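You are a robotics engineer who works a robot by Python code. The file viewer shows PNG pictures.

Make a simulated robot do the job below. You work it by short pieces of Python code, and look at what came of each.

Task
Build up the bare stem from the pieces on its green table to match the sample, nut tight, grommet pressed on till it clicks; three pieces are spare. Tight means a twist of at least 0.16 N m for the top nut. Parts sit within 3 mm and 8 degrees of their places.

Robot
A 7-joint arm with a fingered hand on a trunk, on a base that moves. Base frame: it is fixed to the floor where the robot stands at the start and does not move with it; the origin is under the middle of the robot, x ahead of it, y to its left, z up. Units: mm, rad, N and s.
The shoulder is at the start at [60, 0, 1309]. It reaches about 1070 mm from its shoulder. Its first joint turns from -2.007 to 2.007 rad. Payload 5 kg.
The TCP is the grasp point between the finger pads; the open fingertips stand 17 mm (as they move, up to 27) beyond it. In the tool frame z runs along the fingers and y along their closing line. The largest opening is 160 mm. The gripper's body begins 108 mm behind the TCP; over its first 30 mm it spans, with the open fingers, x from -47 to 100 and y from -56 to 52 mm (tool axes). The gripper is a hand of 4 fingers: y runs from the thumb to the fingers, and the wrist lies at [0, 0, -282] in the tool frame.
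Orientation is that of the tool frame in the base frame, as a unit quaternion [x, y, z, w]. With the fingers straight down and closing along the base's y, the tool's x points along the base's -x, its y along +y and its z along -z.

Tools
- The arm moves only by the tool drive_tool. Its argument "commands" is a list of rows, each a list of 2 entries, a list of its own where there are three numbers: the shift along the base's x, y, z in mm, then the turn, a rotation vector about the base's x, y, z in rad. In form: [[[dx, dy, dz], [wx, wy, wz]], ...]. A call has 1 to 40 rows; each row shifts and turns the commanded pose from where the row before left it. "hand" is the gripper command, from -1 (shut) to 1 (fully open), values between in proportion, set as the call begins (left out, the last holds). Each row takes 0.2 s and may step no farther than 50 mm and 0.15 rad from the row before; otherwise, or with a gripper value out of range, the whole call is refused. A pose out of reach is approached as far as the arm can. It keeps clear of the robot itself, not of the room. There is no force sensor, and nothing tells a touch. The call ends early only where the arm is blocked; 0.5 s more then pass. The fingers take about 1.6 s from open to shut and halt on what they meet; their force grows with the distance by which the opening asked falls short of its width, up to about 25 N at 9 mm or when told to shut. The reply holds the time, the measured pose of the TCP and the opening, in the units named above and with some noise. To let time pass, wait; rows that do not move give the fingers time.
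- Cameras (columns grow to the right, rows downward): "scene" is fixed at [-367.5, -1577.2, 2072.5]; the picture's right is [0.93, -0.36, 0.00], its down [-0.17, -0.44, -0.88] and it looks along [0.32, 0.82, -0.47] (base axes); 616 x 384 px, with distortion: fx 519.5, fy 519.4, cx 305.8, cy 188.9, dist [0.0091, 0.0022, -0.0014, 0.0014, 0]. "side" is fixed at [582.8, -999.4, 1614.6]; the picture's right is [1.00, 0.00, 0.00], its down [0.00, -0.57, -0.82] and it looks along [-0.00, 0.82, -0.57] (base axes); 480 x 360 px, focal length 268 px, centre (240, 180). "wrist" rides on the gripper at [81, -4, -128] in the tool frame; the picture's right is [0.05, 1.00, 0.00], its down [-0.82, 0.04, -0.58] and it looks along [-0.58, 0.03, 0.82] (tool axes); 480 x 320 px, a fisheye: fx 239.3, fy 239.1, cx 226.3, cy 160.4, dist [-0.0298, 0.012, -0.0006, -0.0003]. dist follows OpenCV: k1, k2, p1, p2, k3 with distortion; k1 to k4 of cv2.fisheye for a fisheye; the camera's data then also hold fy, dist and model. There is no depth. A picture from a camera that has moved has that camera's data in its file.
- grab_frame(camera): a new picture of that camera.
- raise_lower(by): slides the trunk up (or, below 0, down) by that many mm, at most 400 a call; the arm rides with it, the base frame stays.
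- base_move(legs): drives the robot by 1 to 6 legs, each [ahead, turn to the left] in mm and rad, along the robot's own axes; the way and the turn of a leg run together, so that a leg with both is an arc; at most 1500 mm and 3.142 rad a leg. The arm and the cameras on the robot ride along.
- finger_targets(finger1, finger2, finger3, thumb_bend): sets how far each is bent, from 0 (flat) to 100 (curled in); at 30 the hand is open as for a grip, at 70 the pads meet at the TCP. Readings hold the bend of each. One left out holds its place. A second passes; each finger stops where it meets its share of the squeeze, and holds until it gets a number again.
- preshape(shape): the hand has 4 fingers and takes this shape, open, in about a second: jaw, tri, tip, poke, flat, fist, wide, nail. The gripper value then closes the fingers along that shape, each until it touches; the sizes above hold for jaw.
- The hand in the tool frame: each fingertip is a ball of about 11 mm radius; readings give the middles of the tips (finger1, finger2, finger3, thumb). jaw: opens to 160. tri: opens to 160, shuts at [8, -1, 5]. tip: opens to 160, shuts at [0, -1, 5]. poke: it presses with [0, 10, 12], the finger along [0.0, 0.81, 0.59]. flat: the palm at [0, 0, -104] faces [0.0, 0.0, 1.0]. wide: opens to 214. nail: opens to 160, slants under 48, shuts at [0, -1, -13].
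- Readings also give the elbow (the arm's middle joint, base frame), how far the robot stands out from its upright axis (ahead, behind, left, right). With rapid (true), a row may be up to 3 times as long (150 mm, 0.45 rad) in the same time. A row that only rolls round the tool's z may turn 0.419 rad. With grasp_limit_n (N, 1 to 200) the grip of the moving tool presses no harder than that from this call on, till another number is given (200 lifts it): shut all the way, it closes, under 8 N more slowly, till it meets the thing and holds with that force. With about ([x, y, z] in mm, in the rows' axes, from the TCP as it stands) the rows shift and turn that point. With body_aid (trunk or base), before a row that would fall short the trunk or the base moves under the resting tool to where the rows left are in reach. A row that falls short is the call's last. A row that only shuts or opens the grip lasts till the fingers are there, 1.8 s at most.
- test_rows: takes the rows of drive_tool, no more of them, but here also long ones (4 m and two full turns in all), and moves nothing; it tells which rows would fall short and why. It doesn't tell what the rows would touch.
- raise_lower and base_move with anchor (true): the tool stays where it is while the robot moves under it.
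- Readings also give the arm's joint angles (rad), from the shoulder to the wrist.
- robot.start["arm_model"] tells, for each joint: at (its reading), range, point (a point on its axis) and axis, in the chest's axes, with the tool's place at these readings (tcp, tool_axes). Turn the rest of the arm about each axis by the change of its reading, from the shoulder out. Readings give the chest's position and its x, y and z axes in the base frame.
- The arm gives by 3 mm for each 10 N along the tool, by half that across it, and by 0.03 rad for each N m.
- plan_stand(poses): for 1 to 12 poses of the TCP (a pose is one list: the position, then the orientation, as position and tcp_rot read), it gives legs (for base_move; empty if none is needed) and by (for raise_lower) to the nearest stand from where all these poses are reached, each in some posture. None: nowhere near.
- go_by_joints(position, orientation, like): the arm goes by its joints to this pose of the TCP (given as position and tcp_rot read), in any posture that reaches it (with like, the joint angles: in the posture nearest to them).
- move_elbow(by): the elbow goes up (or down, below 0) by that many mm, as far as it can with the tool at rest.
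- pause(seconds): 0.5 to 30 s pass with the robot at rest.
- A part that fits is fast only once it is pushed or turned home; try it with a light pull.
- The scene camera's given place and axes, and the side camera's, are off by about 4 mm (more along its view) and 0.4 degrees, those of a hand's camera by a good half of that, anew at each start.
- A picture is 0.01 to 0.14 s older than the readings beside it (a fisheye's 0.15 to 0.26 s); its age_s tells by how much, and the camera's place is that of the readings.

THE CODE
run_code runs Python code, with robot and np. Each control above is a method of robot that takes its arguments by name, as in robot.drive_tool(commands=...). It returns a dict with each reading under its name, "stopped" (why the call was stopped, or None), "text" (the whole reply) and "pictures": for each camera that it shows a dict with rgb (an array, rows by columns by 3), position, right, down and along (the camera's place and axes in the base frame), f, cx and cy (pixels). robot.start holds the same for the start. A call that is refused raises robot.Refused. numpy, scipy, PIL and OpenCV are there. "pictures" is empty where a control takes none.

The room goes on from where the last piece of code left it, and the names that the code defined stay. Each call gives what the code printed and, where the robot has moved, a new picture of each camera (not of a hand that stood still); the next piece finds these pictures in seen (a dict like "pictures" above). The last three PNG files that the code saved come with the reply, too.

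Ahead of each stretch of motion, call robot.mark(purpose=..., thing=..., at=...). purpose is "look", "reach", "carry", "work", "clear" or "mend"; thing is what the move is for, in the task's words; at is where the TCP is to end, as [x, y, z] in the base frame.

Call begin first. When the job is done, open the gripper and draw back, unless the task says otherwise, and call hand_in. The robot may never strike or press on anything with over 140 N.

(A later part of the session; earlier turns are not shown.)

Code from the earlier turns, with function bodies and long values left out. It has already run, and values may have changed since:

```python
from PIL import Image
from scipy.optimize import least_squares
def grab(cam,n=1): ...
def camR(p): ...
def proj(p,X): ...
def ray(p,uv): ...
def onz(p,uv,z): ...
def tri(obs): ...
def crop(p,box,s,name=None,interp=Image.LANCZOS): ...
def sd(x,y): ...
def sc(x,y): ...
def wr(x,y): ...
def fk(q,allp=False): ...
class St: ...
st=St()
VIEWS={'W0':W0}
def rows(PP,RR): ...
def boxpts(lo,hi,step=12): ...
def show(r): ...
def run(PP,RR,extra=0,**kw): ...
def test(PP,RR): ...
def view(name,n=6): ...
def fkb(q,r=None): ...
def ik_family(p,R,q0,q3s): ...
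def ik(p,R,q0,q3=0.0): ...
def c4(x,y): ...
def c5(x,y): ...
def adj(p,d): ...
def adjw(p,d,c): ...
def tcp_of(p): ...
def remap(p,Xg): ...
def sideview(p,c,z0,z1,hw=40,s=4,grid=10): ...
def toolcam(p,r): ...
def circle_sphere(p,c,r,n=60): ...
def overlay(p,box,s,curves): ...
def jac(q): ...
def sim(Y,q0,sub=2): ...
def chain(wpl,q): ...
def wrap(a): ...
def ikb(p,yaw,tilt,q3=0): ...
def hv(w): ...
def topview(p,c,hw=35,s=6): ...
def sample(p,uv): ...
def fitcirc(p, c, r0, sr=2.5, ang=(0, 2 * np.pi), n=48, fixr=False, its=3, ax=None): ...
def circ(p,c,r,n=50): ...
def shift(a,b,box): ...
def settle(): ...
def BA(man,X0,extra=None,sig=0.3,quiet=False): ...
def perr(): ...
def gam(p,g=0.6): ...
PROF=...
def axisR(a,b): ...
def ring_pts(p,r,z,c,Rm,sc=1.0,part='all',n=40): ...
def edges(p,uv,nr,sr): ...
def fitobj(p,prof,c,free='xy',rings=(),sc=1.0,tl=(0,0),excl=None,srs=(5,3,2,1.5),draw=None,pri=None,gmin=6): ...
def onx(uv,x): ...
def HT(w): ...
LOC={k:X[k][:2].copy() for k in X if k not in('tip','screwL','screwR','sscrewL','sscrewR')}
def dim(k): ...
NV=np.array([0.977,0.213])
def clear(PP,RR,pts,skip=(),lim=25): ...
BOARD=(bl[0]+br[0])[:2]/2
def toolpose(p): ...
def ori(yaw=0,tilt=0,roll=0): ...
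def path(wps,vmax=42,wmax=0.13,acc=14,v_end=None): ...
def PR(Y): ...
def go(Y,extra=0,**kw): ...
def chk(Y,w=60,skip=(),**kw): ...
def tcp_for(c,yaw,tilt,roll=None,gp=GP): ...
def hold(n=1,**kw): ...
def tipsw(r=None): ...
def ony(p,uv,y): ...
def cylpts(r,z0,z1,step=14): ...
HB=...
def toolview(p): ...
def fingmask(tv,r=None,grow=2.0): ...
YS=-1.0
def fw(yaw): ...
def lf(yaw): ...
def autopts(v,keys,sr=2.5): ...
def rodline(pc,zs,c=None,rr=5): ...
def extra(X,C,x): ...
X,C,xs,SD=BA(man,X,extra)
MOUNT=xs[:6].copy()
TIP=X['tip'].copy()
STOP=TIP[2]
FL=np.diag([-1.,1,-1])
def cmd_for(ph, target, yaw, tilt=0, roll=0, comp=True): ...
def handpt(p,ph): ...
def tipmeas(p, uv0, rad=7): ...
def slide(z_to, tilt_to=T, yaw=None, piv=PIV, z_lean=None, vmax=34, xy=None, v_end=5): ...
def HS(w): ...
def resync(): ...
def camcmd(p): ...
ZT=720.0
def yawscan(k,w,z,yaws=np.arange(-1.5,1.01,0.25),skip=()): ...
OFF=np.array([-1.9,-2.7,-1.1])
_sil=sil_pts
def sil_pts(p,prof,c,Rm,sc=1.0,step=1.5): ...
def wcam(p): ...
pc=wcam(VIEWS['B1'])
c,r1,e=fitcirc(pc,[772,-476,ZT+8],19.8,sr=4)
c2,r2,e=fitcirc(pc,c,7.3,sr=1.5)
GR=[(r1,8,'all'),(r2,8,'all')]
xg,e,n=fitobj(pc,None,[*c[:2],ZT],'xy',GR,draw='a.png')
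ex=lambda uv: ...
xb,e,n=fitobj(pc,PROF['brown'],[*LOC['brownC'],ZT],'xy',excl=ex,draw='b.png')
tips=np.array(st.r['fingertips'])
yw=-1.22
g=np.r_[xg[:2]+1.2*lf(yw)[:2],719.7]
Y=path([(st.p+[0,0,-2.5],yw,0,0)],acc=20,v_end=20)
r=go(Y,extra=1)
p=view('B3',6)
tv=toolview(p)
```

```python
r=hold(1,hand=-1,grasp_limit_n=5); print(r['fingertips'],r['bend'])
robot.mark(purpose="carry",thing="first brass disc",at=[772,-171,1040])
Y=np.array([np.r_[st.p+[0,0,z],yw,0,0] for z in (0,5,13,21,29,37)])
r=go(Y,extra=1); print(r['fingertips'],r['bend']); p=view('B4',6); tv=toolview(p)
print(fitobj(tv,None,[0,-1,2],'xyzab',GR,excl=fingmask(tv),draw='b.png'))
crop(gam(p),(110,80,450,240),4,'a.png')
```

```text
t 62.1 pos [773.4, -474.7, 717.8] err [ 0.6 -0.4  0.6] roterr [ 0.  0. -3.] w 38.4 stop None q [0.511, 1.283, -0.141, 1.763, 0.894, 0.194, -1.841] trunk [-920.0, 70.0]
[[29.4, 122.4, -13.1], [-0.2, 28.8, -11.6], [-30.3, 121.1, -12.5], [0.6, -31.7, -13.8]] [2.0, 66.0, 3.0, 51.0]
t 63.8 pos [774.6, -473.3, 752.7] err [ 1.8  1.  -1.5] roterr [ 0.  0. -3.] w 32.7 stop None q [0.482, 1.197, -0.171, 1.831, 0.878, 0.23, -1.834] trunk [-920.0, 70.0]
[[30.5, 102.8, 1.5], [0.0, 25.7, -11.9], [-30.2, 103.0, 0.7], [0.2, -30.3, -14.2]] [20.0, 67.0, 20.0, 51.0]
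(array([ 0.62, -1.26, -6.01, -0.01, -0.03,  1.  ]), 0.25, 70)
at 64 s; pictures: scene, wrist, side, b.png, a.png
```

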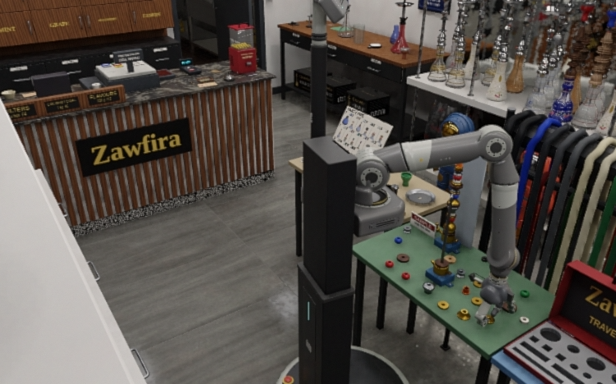

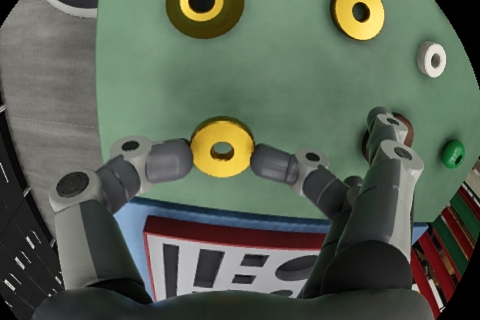

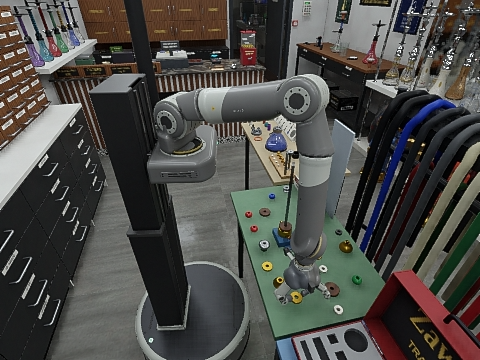

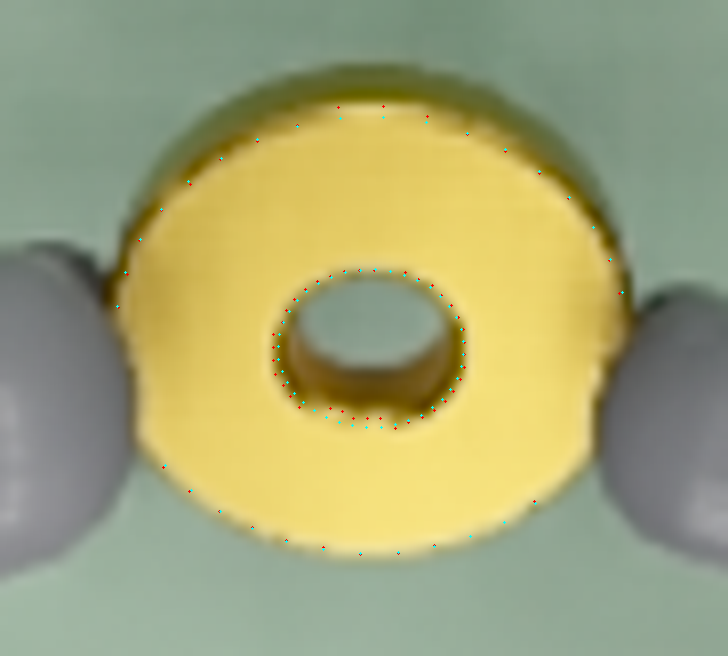

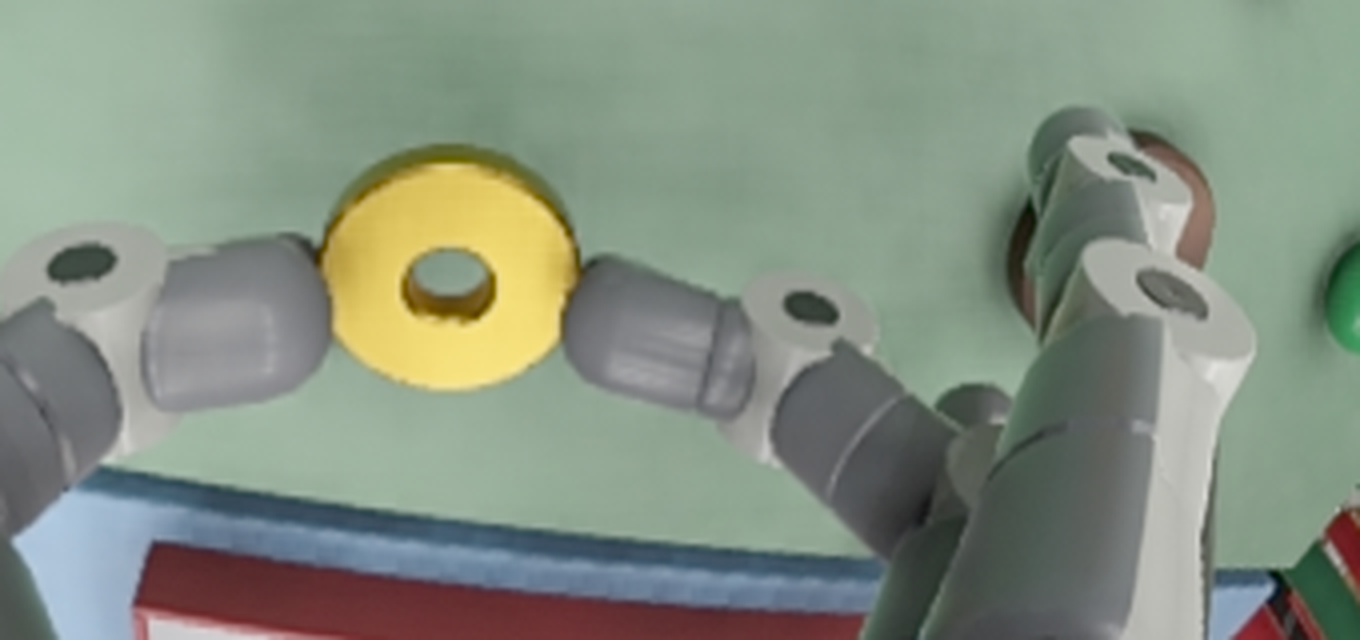

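```python
r=robot.pause(seconds=1.0); st.r=r; show(r); print(r['fingertips']); p2=view('B5',8); tv=toolview(p2)
print(shift(p['rgbf'],p2['rgbf'],(200,120,245,178)))
print(fitobj(tv,None,[0,-1,-4],'xyzab',GR,excl=fingmask(tv)),fitobj(tv,None,[0,-1,-4],'xyz',GR,excl=fingmask(tv)))
D1=grab('side',8); a=crop(gam(D1),(265,270,335,320),10); b=crop(gam(p2,0.5),(160,110,290,190),7); im=Image.new('RGB',(910,1060)); im.paste(a,(0,0)); im.paste(b,(0,500)); im.save('a.png')
```

```text
t 64.8 pos [774.7, -473.3, 752.7] err [ 1.9  1.  -1.5] roterr [ 0.  0. -3.] w 32.7 stop None q [0.482, 1.197, -0.171, 1.831, 0.878, 0.23, -1.834] trunk [-920.0, 70.0]
[[30.5, 102.8, 1.5], [0.0, 25.7, -11.9], [-30.5, 99.3, 2.2], [0.2, -30.3, -14.2]]
[-0.01 -0.01]
(array([ 0.58, -1.26, -5.96, -0.01, -0.03,  1.  ]), 0.25, 70) (array([-0.51, -1.2 , -4.5 ,  0.  ,  0.  ,  1.  ]), 0.26, 69)
at 65 s; pictures: scene, wrist, side, a.png
```

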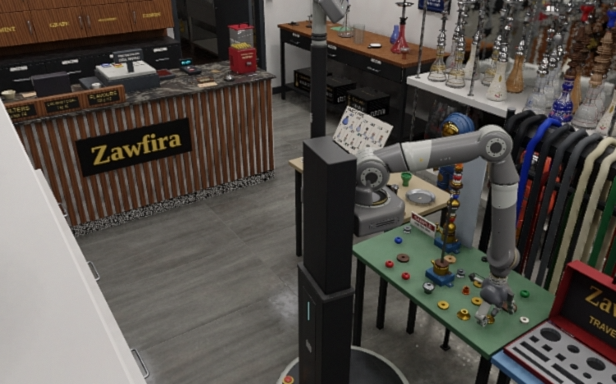

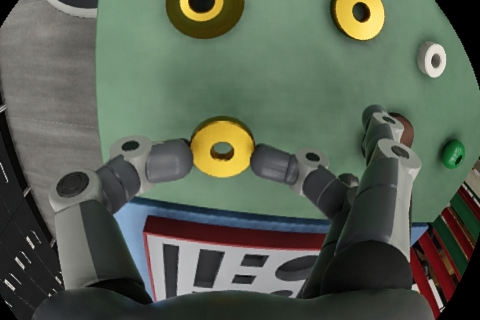

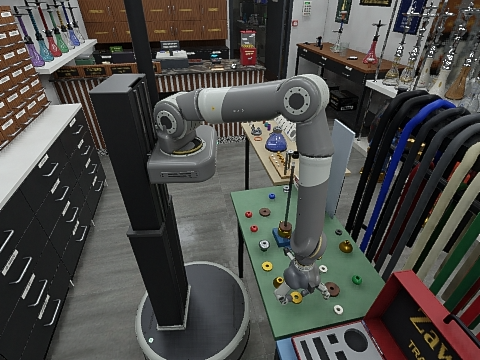

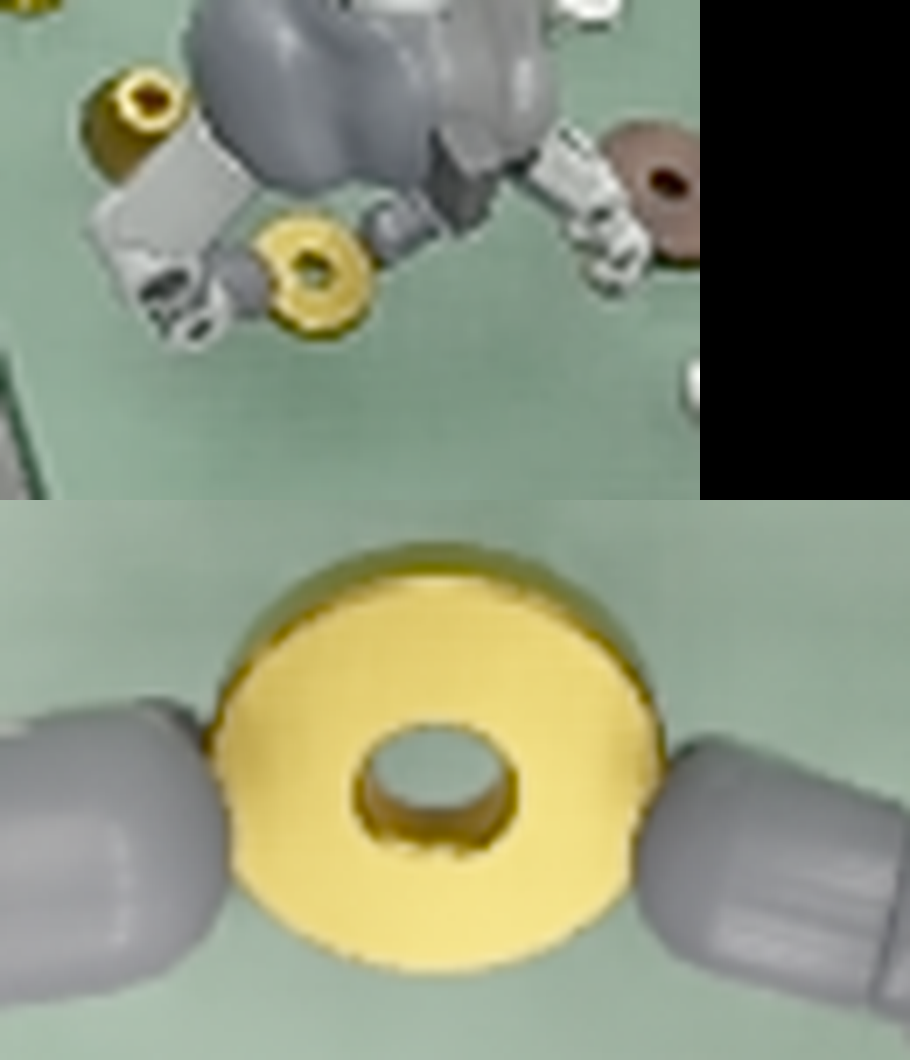

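```python
def HN(w):
    def seg(a,b,r=11):
        a=np.array(a,float);b=np.array(b,float); c=a+np.linspace(0,1,max(2,int(np.linalg.norm(b-a)/8)+1))[:,None]*(b-a)
        o=np.array([[i,j,k] for i in(-1,0,1) for j in(-1,0,1) for k in(-1,0,1) if (i,j,k)!=(0,0,0)],float); o*=r/np.linalg.norm(o,axis=1)[:,None]
        return (c[:,None]+o).reshape(-1,3)
    h=w/2+11; f=[[0,h,-12],[0,h+24,-22],[0,72,-57],[0,48,-104]]; t=[[0,-h-1,-14],[0,-h-23,-22],[0,-74,-58],[0,-45,-105]]
    L=[HB]+[seg(f[i],f[i+1],(10,12,13)[i]) for i in range(3)]+[seg(t[i],t[i+1],(12,14,17)[i]) for i in range(3)]
    for x in(30,-30): L+=[seg([x,123,-13],[x,80,-65],10),seg([x,80,-65],[x,48,-104],13)]
    return np.vstack(L)
def piecepts(r,zb,h): return cylpts(r,-zb-h,-zb,6)
e=TIP+24*fw(YS)+[0,0,21]
Y=path([((778,-420,930),-1.17,0),((786,-290,1125),-1.06,0),(e,YS,0)],vmax=42,acc=9)
print(clear(*PR(Y),np.vstack([HN(33),piecepts(21,-5,8)]),lim=40))
if test(*PR(Y)):
    r=go(Y,extra=2); print(r['fingertips']); p=view('B6',8); st.view=p; tv=toolview(p); pc=wcam(p)
    xh,e_,n=fitobj(tv,None,[0,-1,-4.5],'xyz',GR,excl=fingmask(tv)); print(xh,e_,fitobj(tv,None,[0,-1,-4.5],'xyzab',GR,excl=fingmask(tv)))
    uv,rr=tipmeas(p,proj(pc,TIP)[0]); print(uv,rr,onz(pc,uv,STOP),[float(round(l[5],1)) for l in rodline(pc,np.arange(900,1100,25))])
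    Image.fromarray(overlay(gam(p),(160,60,290,190),7,[(circ(pc,TIP,3),(255,0,0)),(uv,(0,255,255))])).save('a.png')
```

```text
{'stem': 16, 'table': 29, 'brownC': 27, 'goldD': 21, 'whiteB': 36}
17 rows: every row is in reach
t 68.7 pos [783.6, -190.1, 1139.3] err [-1.   1.2 -1. ] roterr [ 3. -4. -6.] w 32.3 stop None q [-0.75, 0.215, -0.787, 2.251, 0.0, 0.867, -0.942] trunk [-920.0, 70.0]
[[30.2, 99.8, 1.7], [0.0, 26.0, -13.0], [-30.5, 99.3, 2.2], [-0.7, -29.9, -13.4]]
[-2.04 -2.12 -2.31  0.    0.    1.  ] 0.28 (array([-2.69, -1.94, -1.56,  0.03,  0.02,  1.  ]), 0.23, 69)
[228.21  95.11] 1.3962979814050143 [[ 769.88 -165.93 1119.27]] [-0.5, -0.7, -1.6, -1.1, -0.4, -0.4, -0.2, 0.2]
at 69 s; pictures: scene, wrist, side, a.png
```

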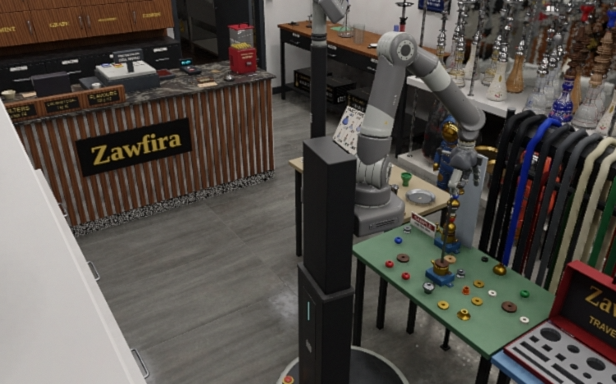

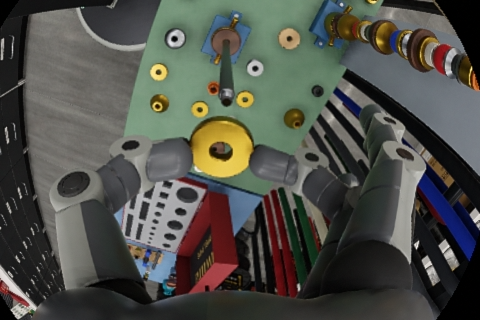

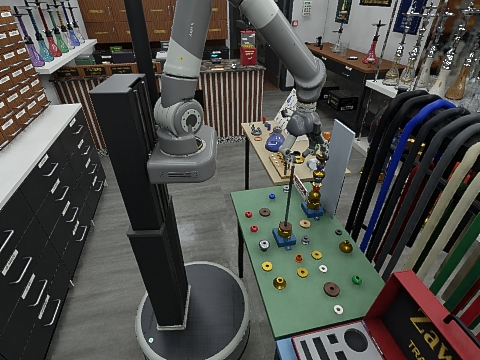

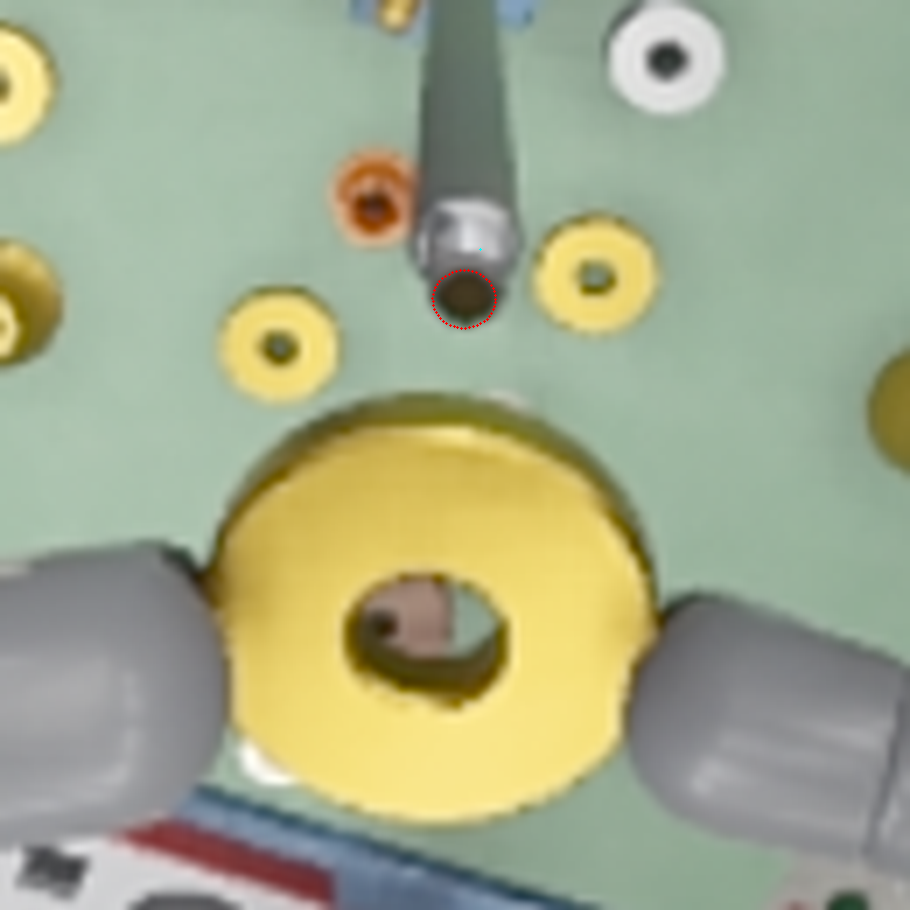

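```python
def feat(p,kind):
    I=p['rgbf']; R,G,B=I[...,0],I[...,1],I[...,2]; S=R+G+B+15
    f={'gold':(R-B)/S*500,'red':(R-G)/S*400,'blue':(B-G)/S*500,'nogreen':(G-(R+B)/2)/S*900}[kind]
    q=dict(p); q['rgbf']=np.repeat(np.clip(f,-200,{'gold':70,'red':110,'blue':110,'nogreen':200}[kind])[...,None],3,2).astype(np.float32); q['orig']=p; return q
def gam(p,g=0.6):
    p=p.get('orig',p); im=dict(p); im['rgb']=(255*(np.clip(p['rgbf'],0,255)/255)**g).astype(np.uint8); return im
PROF['gold']=[(20.3,0),(21.3,1),(21.3,7),(20.3,8)]
for v in ('B1',):
    print(v,fitobj(feat(wcam(VIEWS[v]),'gold'),PROF['gold'],[*LOC['goldD'],ZT],'xys'))
for v in ('B2','B3','B5','B6'):
    tv=toolview(VIEWS[v]); fm=fingmask(tv,VIEWS[v]['read']); z0={'B2':0,'B3':2}.get(v,-4)
    print(v,fitobj(feat(tv,'gold'),PROF['gold'],[0,-1,z0],'xyz',excl=fm,draw='a.png' if v=='B6' else 'b.png'),fitobj(feat(tv,'gold'),PROF['gold'],[0,-1,z0],'xyzab',excl=fm)[0])
print(shift(VIEWS['B5']['rgbf'],VIEWS['B6']['rgbf'],(205,135,240,170)))
```

```text
B1 (array([ 772.01, -475.29,  720.  ,    0.  ,    0.  ,    1.03]), 0.11, 101)
B2 (array([-2.12, -1.38,  3.78,  0.  ,  0.  ,  1.  ]), 0.14, 128) [-1.63 -1.37  3.08  0.   -0.02  1.  ]
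B3 (array([-2.23, -1.53,  4.81,  0.  ,  0.  ,  1.  ]), 0.16, 129) [-1.72 -1.5   4.13  0.   -0.02  1.  ]
B5 (array([-2.36, -1.48, -0.83,  0.  ,  0.  ,  1.  ]), 0.25, 92) [ 0.19 -1.37 -4.8  -0.01 -0.1   1.  ]
B6 (array([-2.39, -1.65, -0.65,  0.  ,  0.  ,  1.  ]), 0.39, 92) [ 0.86 -1.62 -5.65  0.07 -0.13  1.  ]
[-1.23 -0.32]
at 69 s; pictures: b.png, a.png
```

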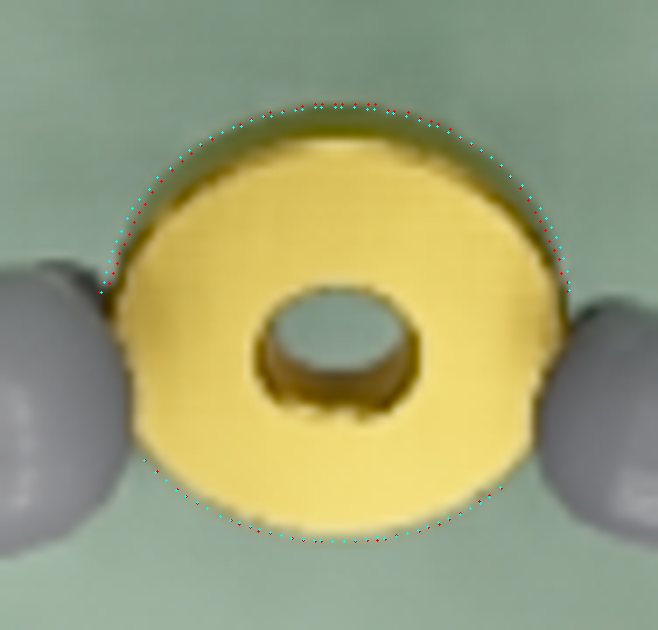

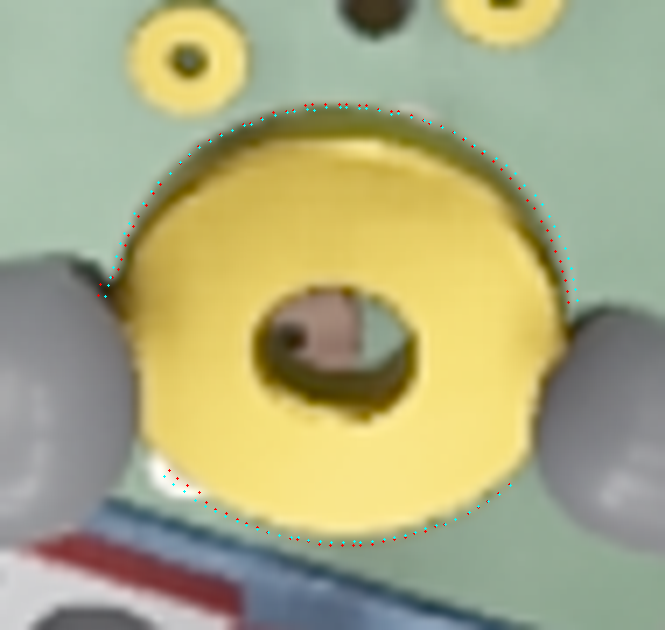

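```python
def over(ph,z,yaw=YS,tgt=None):
    tgt=TIP if tgt is None else tgt
    return np.r_[tgt[:2],z]-ori(yaw).apply(FL@np.array(ph,float))
ph=np.array([-0.4,-1.7,-4.0]); g=over(ph,STOP-9)
Y=path([(g+3*fw(YS)+[0,0,19],YS,0),(g+[0,0,13],YS,0),(g,YS,0)],vmax=20,acc=10,v_end=5); print(Y[:,:3].round(1).tolist())
r=go(Y,extra=2); p=view('B7',8); tv=toolview(p); pc=wcam(p)
print(fitobj(feat(tv,'gold'),PROF['gold'],[0,-1,-2],'xyz',excl=fingmask(tv)))
print([float(round(l[5],1)) for l in rodline(pc,np.arange(900,1060,25))])
uv,rr=tipmeas(p,proj(pc,TIP)[0],6); print(uv,rr,onz(pc,uv,STOP))
Image.fromarray(overlay(gam(p),(180,100,270,190),10,[(circ(pc,TIP,3),(255,0,0)),(uv,(0,255,255))])).save('a.png')
```

```text
[[784.6, -191.3, 1140.3], [782.2, -186.6, 1139.9], [776.1, -174.9, 1135.1], [773.3, -170.5, 1124.5], [773.3, -170.5, 1116.9], [773.3, -170.5, 1114.3]]
t 70.2 pos [773.3, -170.8, 1114.2] err [ 0.  -0.3 -0.1] roterr [ 4. -2. -6.] w 32.3 stop None q [-0.759, 0.251, -0.742, 2.295, 0.073, 0.782, -0.908] trunk [-920.0, 70.0]
(array([-2.54, -1.44, -0.59,  0.  ,  0.  ,  1.  ]), 0.31, 82)
[0.5, -2.0, -1.2, -1.8, -1.0, -1.0, -1.1]
[219.88 152.41] 4.110388294017855 [[ 770.84 -171.19 1119.27]]
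at 70 s; pictures: scene, wrist, side, a.png
```

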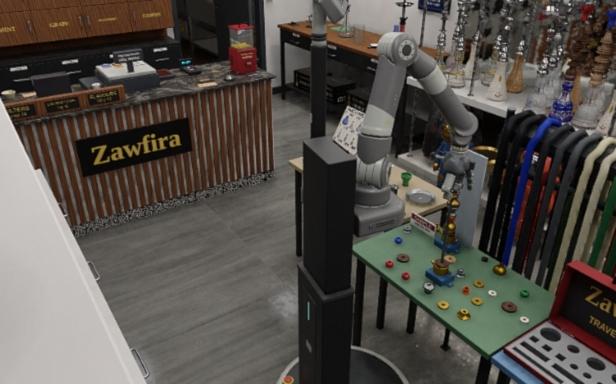

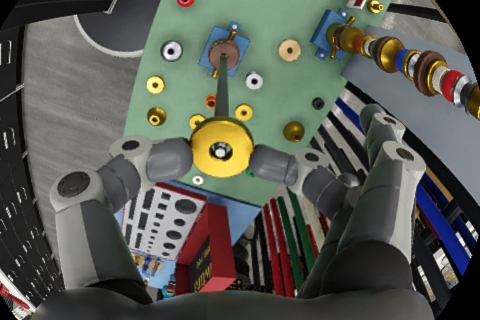

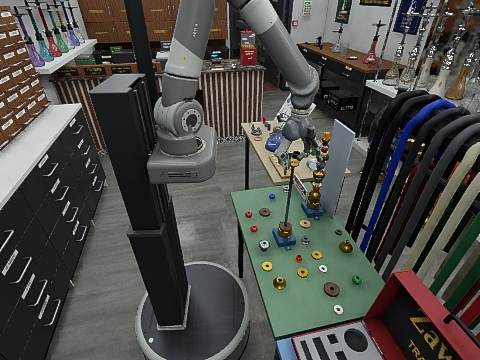

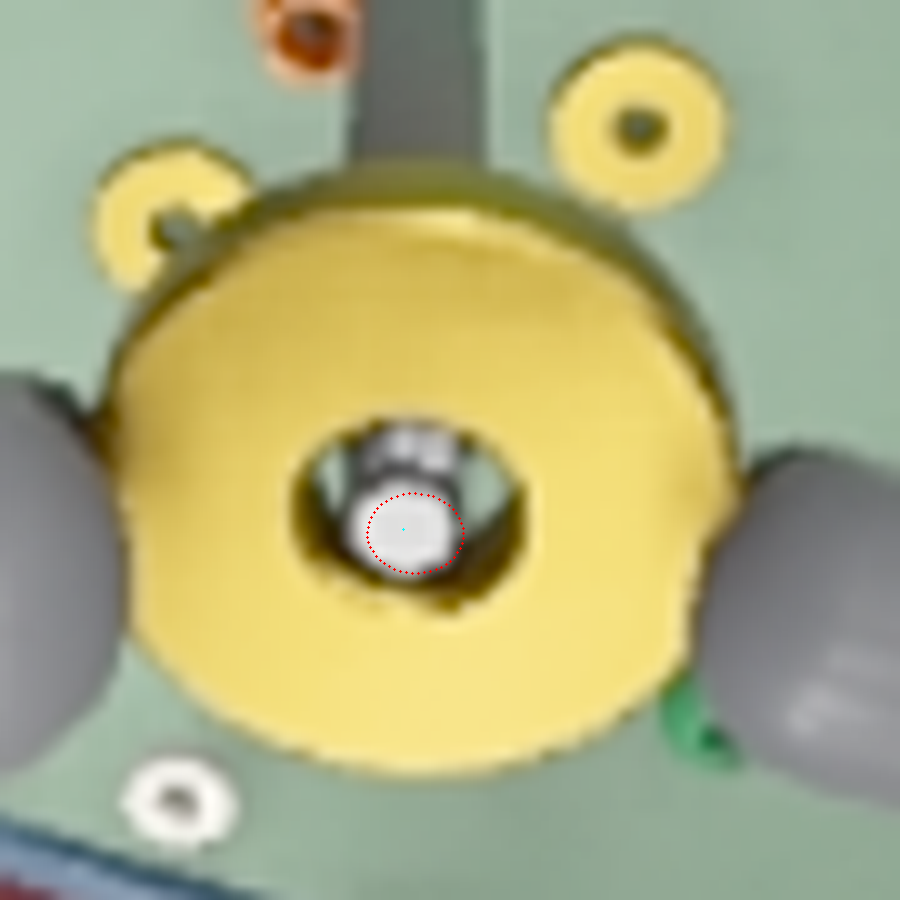

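```python
def descend(xy,z_slow,z_end,vs=6,vf=20,vend=5):
    # slow until z_slow, then faster; xy correction in the first rows
    zs=[st.p[2]]; v=0
    while zs[-1]>z_end+1e-6:
        z=zs[-1]; v=min(v+8,vs if z>z_slow else vf,np.sqrt(2*vend*(z-z_end))+0.5,z-z_end); zs.append(z-v)
    Y=np.array([np.r_[xy,z,st.yaw,st.tilt,st.roll] for z in zs]); Y[0,:2]=st.p[:2]; return Y
Y=descend(st.p[:2]+[-0.5,-0.1],1102,1048,vs=5,vf=18); print(Y[:,2].round(1))
r=go(Y); p=view('B8',2); print(r['fingertips'])
if not r['stopped']:
    robot.mark(purpose="clear",thing="first brass disc",at=st.p.round().tolist())
    r=robot.preshape(shape='tip'); st.r=r; show(r); p2=view('B9',6)
    a=crop(gam(p),(150,0,300,240),4); b=crop(gam(p2),(150,0,300,240),4); im=Image.new('RGB',(1200,960)); im.paste(a,(0,0)); im.paste(b,(600,0)); im.save('a.png')
def stackpic(name='b.png'):
    D1=grab('side',8); S1=grab('scene',8)
    a=crop(gam(D1,0.8),(262,150,332,255),8); b=crop(gam(S1,0.8),(415,185,485,290),8); im=Image.new('RGB',(1120,840)); im.paste(a,(0,0)); im.paste(b,(560,0)); im.save(name)
stackpic()
```

```text
[1114.3 1109.3 1104.3 1099.3 1086.3 1068.3 1053.5 1048. ]
t 71.9 pos [772.9, -170.6, 1048.0] err [ 0.1 -0.   0. ] roterr [ 4. -2. -6.] w 31.9 stop None q [-0.646, 0.415, -0.627, 2.323, 0.337, 0.611, -1.052] trunk [-920.0, 70.0]
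[[30.1, 99.1, 1.9], [0.1, 26.1, -12.1], [-30.5, 99.3, 2.2], [-0.7, -29.9, -13.4]]
t 72.8 pos [772.9, -170.4, 1048.2] err [0.1 0.2 0.2] roterr [ 4. -2. -6.] w 157.8 stop None q [-0.644, 0.414, -0.625, 2.323, 0.339, 0.607, -1.052] trunk [-920.0, 70.0]
at 73 s; pictures: scene, wrist, side, a.png, b.png
```

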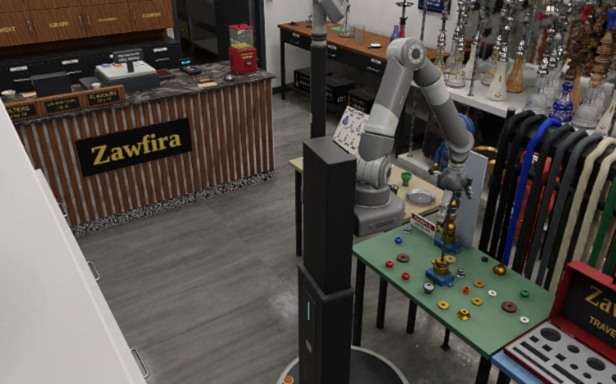

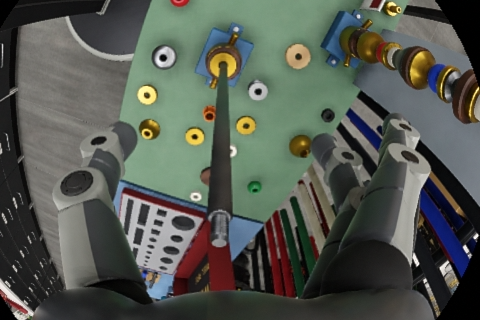

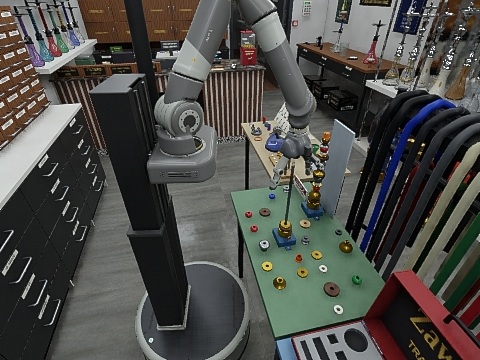

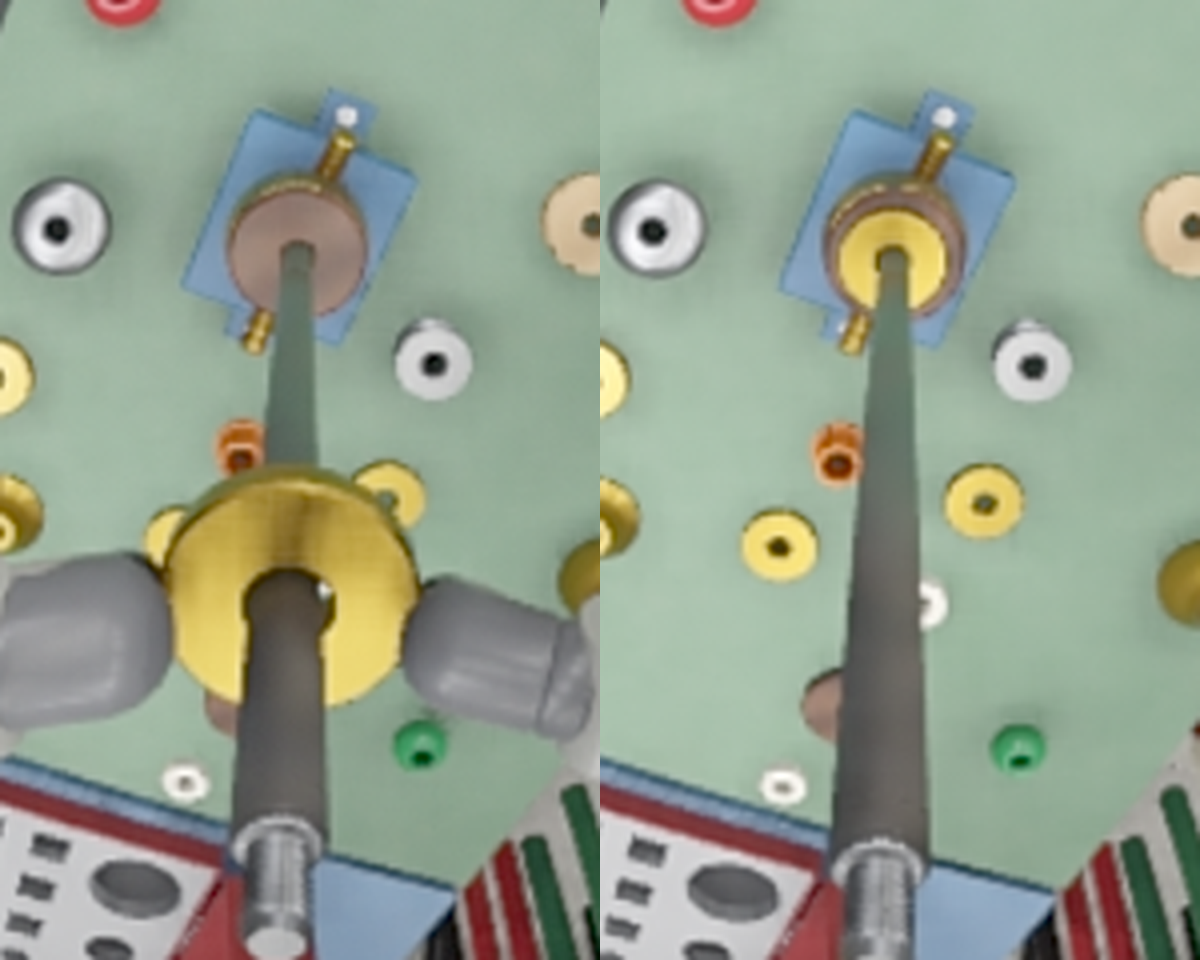

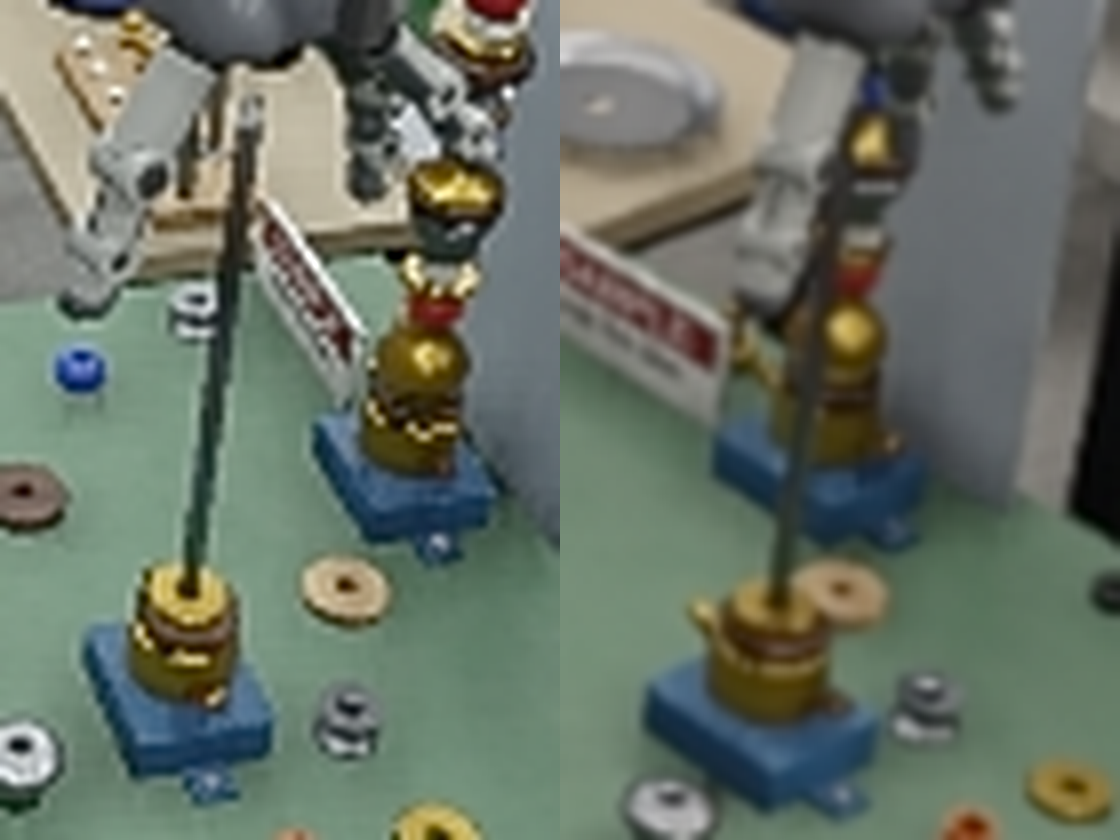

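```python
st.stack=806.; LOC.pop('goldD',None)
print('far edge',[ (onz(C['W2'],c4(*u),ZT)[0]).round() for u in [(200,672),(500,630),(750,606)]])
def nco(P): return round(float(np.array(P[:2])@NV),1)
print('n of onion',nco(LOC['onion']),'far edge',[nco(onz(C['W2'],c4(*u),ZT)[0]) for u in [(200,672),(500,630),(750,606)]],'board',nco(BOARD),'nut',nco(LOC['nut']))
# blue hose: centre line in several views
def bluepts(p,rows_,c0,c1):
    I=p['rgbf']; f=(I[...,2]-(I[...,0]+I[...,1])/2); out=[]
    for r_ in rows_:
        w=np.clip(f[r_,c0:c1]-25,0,None)
        if w.sum()>20: out.append((c0+(w*np.arange(len(w))).sum()/w.sum(),r_))
    return np.array(out)
L={'W2':bluepts(C['W2'],range(165,285,10),240,285),'W3':bluepts(C['W3'],range(140,285,10),170,215),'S0':bluepts(C['S0'],range(150,255,10),500,545)}
def f(x):
    z=np.linspace(400,1300,200); r=[]
    for v,u in L.items():
        uv=proj(C[v],np.c_[x[0]+x[2]*(z-900),x[1]+x[3]*(z-900),z]); o=np.argsort(uv[:,1]); r+=list(np.interp(u[:,1],uv[o,1],uv[o,0])-u[:,0])
    return r
s=least_squares(f,[1130,-100,0,0],loss='soft_l1'); print(s.x,np.std(s.fun),'n',nco(s.x), 'slope',s.x[2:]@NV)
crop(gam(C['D0'],0.6),(320,70,480,300),5,'a.png')
```

```text
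far edge [array([1143., -488.,  720.]), array([1084., -233.,  720.]), array([1049.,  -39.,  720.])]
n of onion 953.7 far edge [1012.6, 1009.5, 1016.4] board 991.0 nut 972.7
[1190.28  -93.24    0.      0.01] 0.4764465749294232 n 1143.0 slope 0.004879034918359841
at 73 s; pictures: a.png
```

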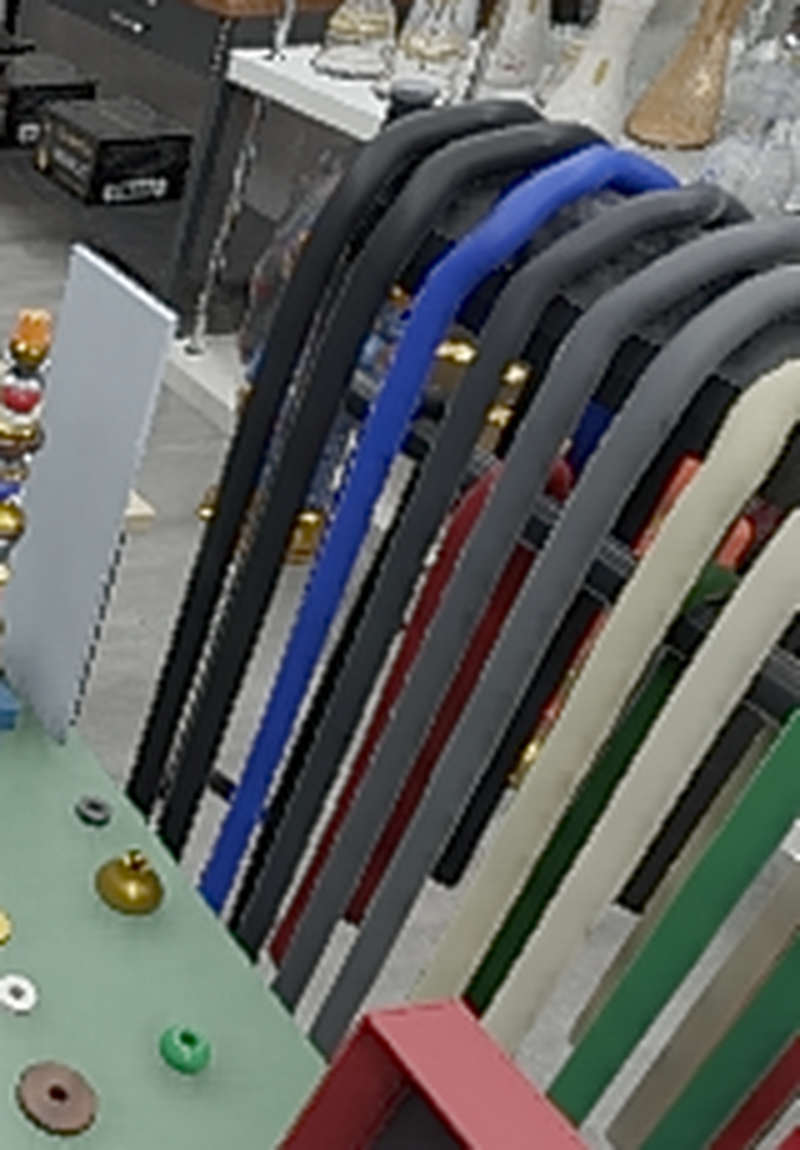

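```python
_clear=clear
def clear(PP,RR,pts,skip=(),lim=25):
    d=_clear(PP,RR,pts,skip,lim); h=min(1124-((R.apply(pts)+p)[:,:2]@NV).max() for p,R in zip(PP,RR))
    if h<lim: d['hoses']=round(h)
    return d
PROF['onion']=[(14,0),(22,5),(26.5,10),(28,16),(27,22),(23.5,29),(18,36),(13.5,42),(11.5,48)]
robot.mark(purpose="reach",thing="brass onion",at=[1026,-231,742])
Y=path([(np.r_[st.p[:2]+[3,-2],1140],YS,0),((850,-195,1165),YS,0),((985,-222,1020),YS,0),(np.r_[LOC['onion'],800],YS,0)],vmax=46)
print(clear(*PR(Y),np.vstack([HT(160),HT(72)]),lim=50))
if test(*PR(Y)):
    r=go(Y,extra=2,hand=hv(74)); print(r['elbow']); p=view('C1',8); pc=wcam(p)
    print(fitobj(feat(pc,'gold'),PROF['onion'],[*LOC['onion'],ZT],'xys',srs=(8,5,3,2),draw='a.png'),LOC['onion'])
```

```text
{'stem': 29, 'onion': 22, 'hoses': 32}
17 rows: every row is in reach
t 76.8 pos [1025.6, -228.6, 800.4] err [-0.8  1.9  0.4] roterr [ 4. -2. -6.] w 74.3 stop None q [-0.197, 1.328, -0.422, 1.278, 0.489, 0.785, -1.208] trunk [-920.0, 70.0]
[769.4, -138.9, 1372.9]
(array([1024.74, -229.08,  720.  ,    0.  ,    0.  ,    0.98]), 0.15, 116) [1026.42 -230.47]
at 77 s; pictures: scene, wrist, side, a.png
```

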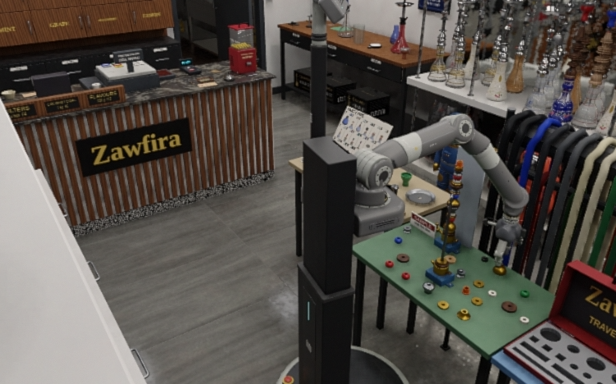

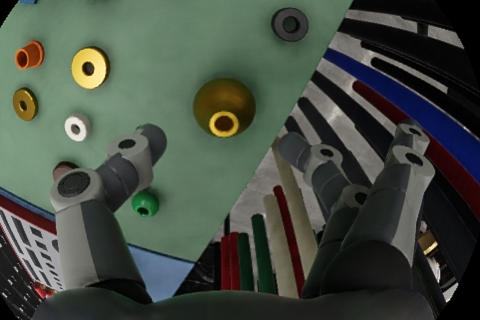

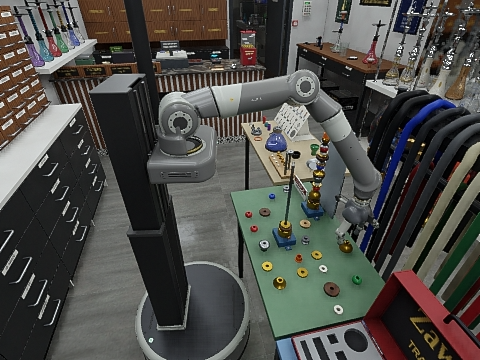

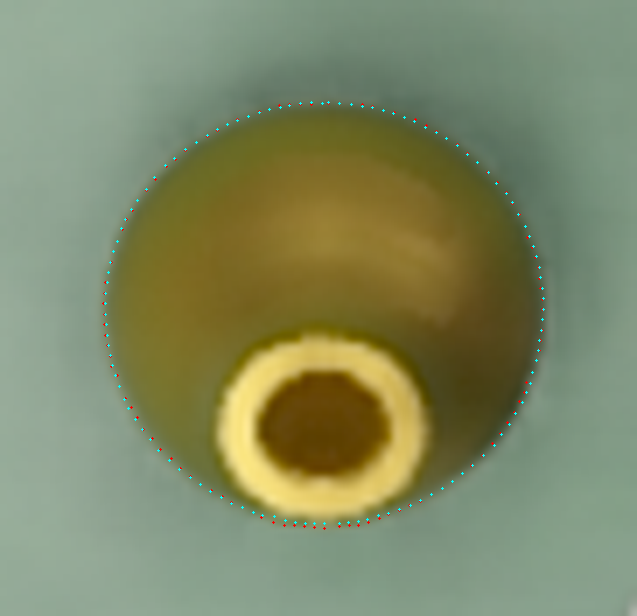

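```python
LOC['onion']=np.array([1024.7,-229.1])
def grip_xy(c,yaw,dy=0.9): return np.array(c)+dy*lf(yaw)[:2]
g=np.r_[grip_xy(LOC['onion'],YS),742.]
Y=path([(np.r_[g[:2],775],YS,0),(g,YS,0)],acc=14,v_end=8)
r=go(Y,extra=1); p=view('C2',6); tv=toolview(p)
print('top ring',fitcirc(wcam(VIEWS['C1']),[*LOC['onion'],ZT+48],11,sr=2),fitcirc(wcam(p),[*LOC['onion'],ZT+48],11,sr=2))
x0,e,n=fitobj(feat(tv,'gold'),PROF['onion'],[0,-1,ZT-742],'xys',excl=fingmask(tv),draw='b.png'); print(x0,e)
if abs(x0[0])<2 and abs(x0[1]+0.9)<3:
    r=hold(1,hand=-1,grasp_limit_n=7); print(r['fingertips'])
    robot.mark(purpose="carry",thing="brass onion",at=[772,-171,1060])
    Y=path([(st.p+[0,0,15],YS,0),(st.p+[-6,0,45],YS,0)],acc=8)
    r=go(Y,extra=1,grasp_limit_n=14); print(r['fingertips']); p=view('C3',6); tv=toolview(p)
    print(fitobj(feat(tv,'gold'),PROF['onion'],x0[:3],'xyz',sc=x0[5],excl=fingmask(tv),draw='a.png'))
```

```text
t 78.4 pos [1025.6, -227.0, 742.5] err [0.1 1.6 0.5] roterr [ 4. -2. -6.] w 74.3 stop None q [-0.183, 1.454, -0.412, 1.173, 0.524, 0.754, -1.192] trunk [-920.0, 70.0]
top ring (array([1024.96, -229.19,  768.  ]), np.float64(10.903575729262878), 0.1770616546289341) (array([1024.24, -227.99,  768.  ]), np.float64(10.772564527019961), 0.19742418848708201)
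[ -0.98  -0.79 -22.     0.     0.     0.97] 0.22
t 80.3 pos [1025.7, -226.7, 742.6] err [0.2 1.9 0.6] roterr [ 4. -2. -6.] w 49.5 stop None q [-0.183, 1.454, -0.412, 1.173, 0.524, 0.756, -1.192] trunk [-920.0, 70.0]
[[29.7, 111.4, -4.4], [-0.2, 35.8, 5.6], [-30.0, 112.3, -4.8], [0.5, -38.1, 4.3]]
t 82.0 pos [1018.3, -228.3, 786.5] err [-1.2  0.3 -0.5] roterr [ 4. -2. -6.] w 8.4 stop None q [-0.195, 1.339, -0.41, 1.292, 0.506, 0.754, -1.211] trunk [-920.0, 70.0]
[[30.3, 123.6, -15.0], [0.3, 12.1, 5.8], [-29.9, 123.2, -15.3], [0.7, -18.2, 3.7]]
(array([  9.26,   0.77, -64.37,   0.  ,   0.  ,   0.97]), 0.11, 71)
at 82 s; pictures: scene, wrist, side, b.png, a.png
```

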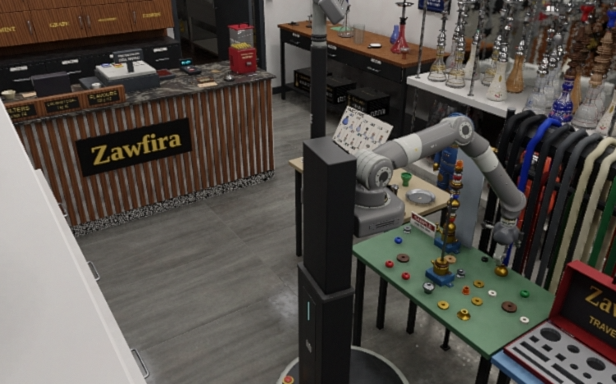

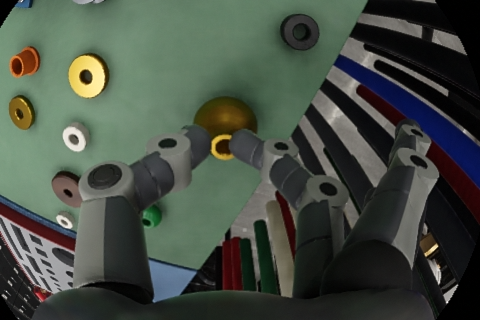

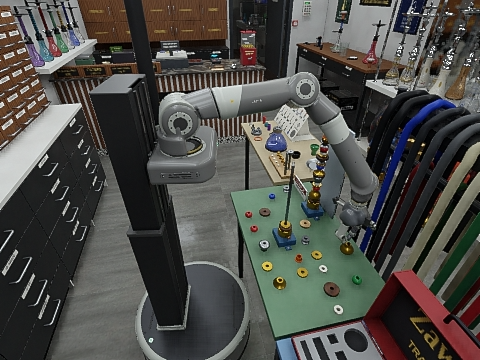

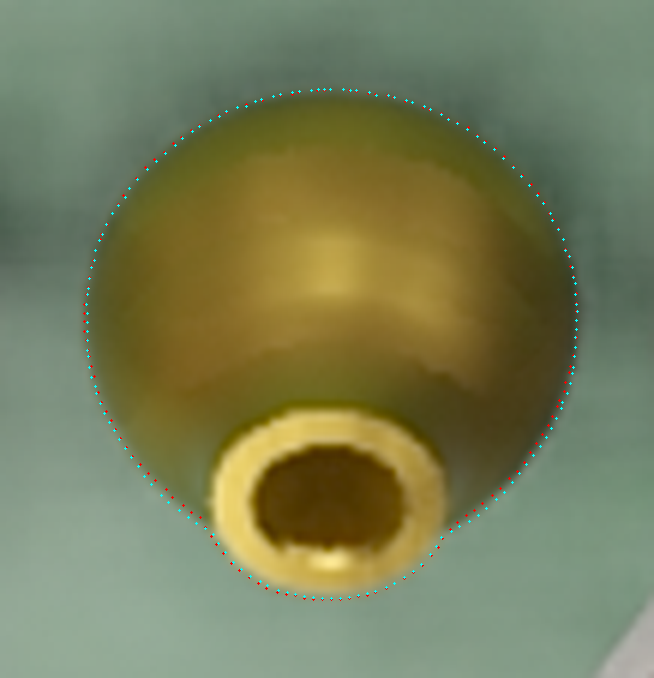

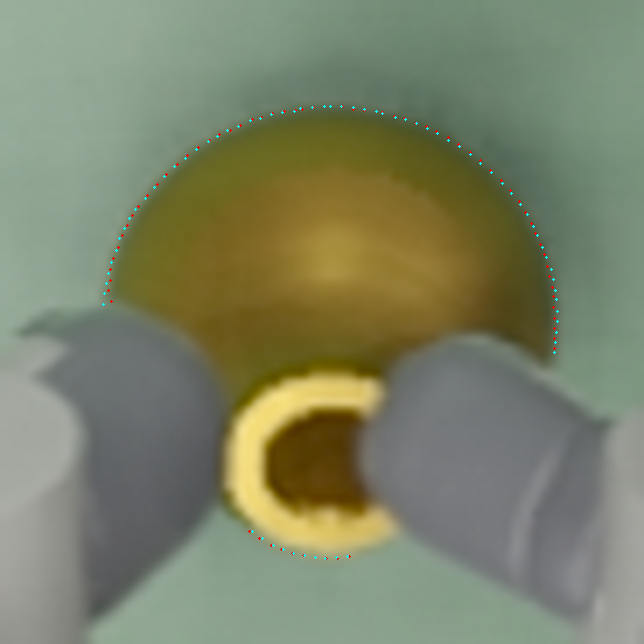

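```python
PROF['onion']=[(r_*0.97,z) for r_,z in PROF['onion']]
pc=wcam(p); fm=fingmask(tv); x,e,n=fitobj(feat(pc,'gold'),PROF['onion'],[1025,-234,ZT],'xy',excl=fm,srs=(8,5,3,2)); print(x,e)
LOC['onion']=x[:2].copy()
robot.mark(purpose="mend",thing="brass onion",at=[*LOC['onion'].round(),738])
r=hold(1,hand=hv(74),grasp_limit_n=200); p=view('C4',6); pc=wcam(p)
print(fitobj(feat(pc,'gold'),PROF['onion'],[*LOC['onion'],ZT],'xy',excl=fingmask(toolview(p),grow=8),draw='a.png'),fitcirc(pc,[*LOC['onion'],ZT+48],11,sr=2))
```

```text
[1025.66 -236.66  720.      0.      0.      1.  ] 0.17
t 83.3 pos [1018.4, -228.1, 786.4] err [-1.1  0.5 -0.6] roterr [ 4. -2. -6.] w 72.8 stop None q [-0.197, 1.339, -0.412, 1.29, 0.504, 0.756, -1.21] trunk [-920.0, 70.0]
(array([1025.62, -236.76,  720.  ,    0.  ,    0.  ,    1.  ]), 0.21, 118) (array([1025.92, -237.06,  768.  ]), np.float64(10.923689971636952), 0.17273206282078093)
at 83 s; pictures: scene, wrist, side, a.png
```

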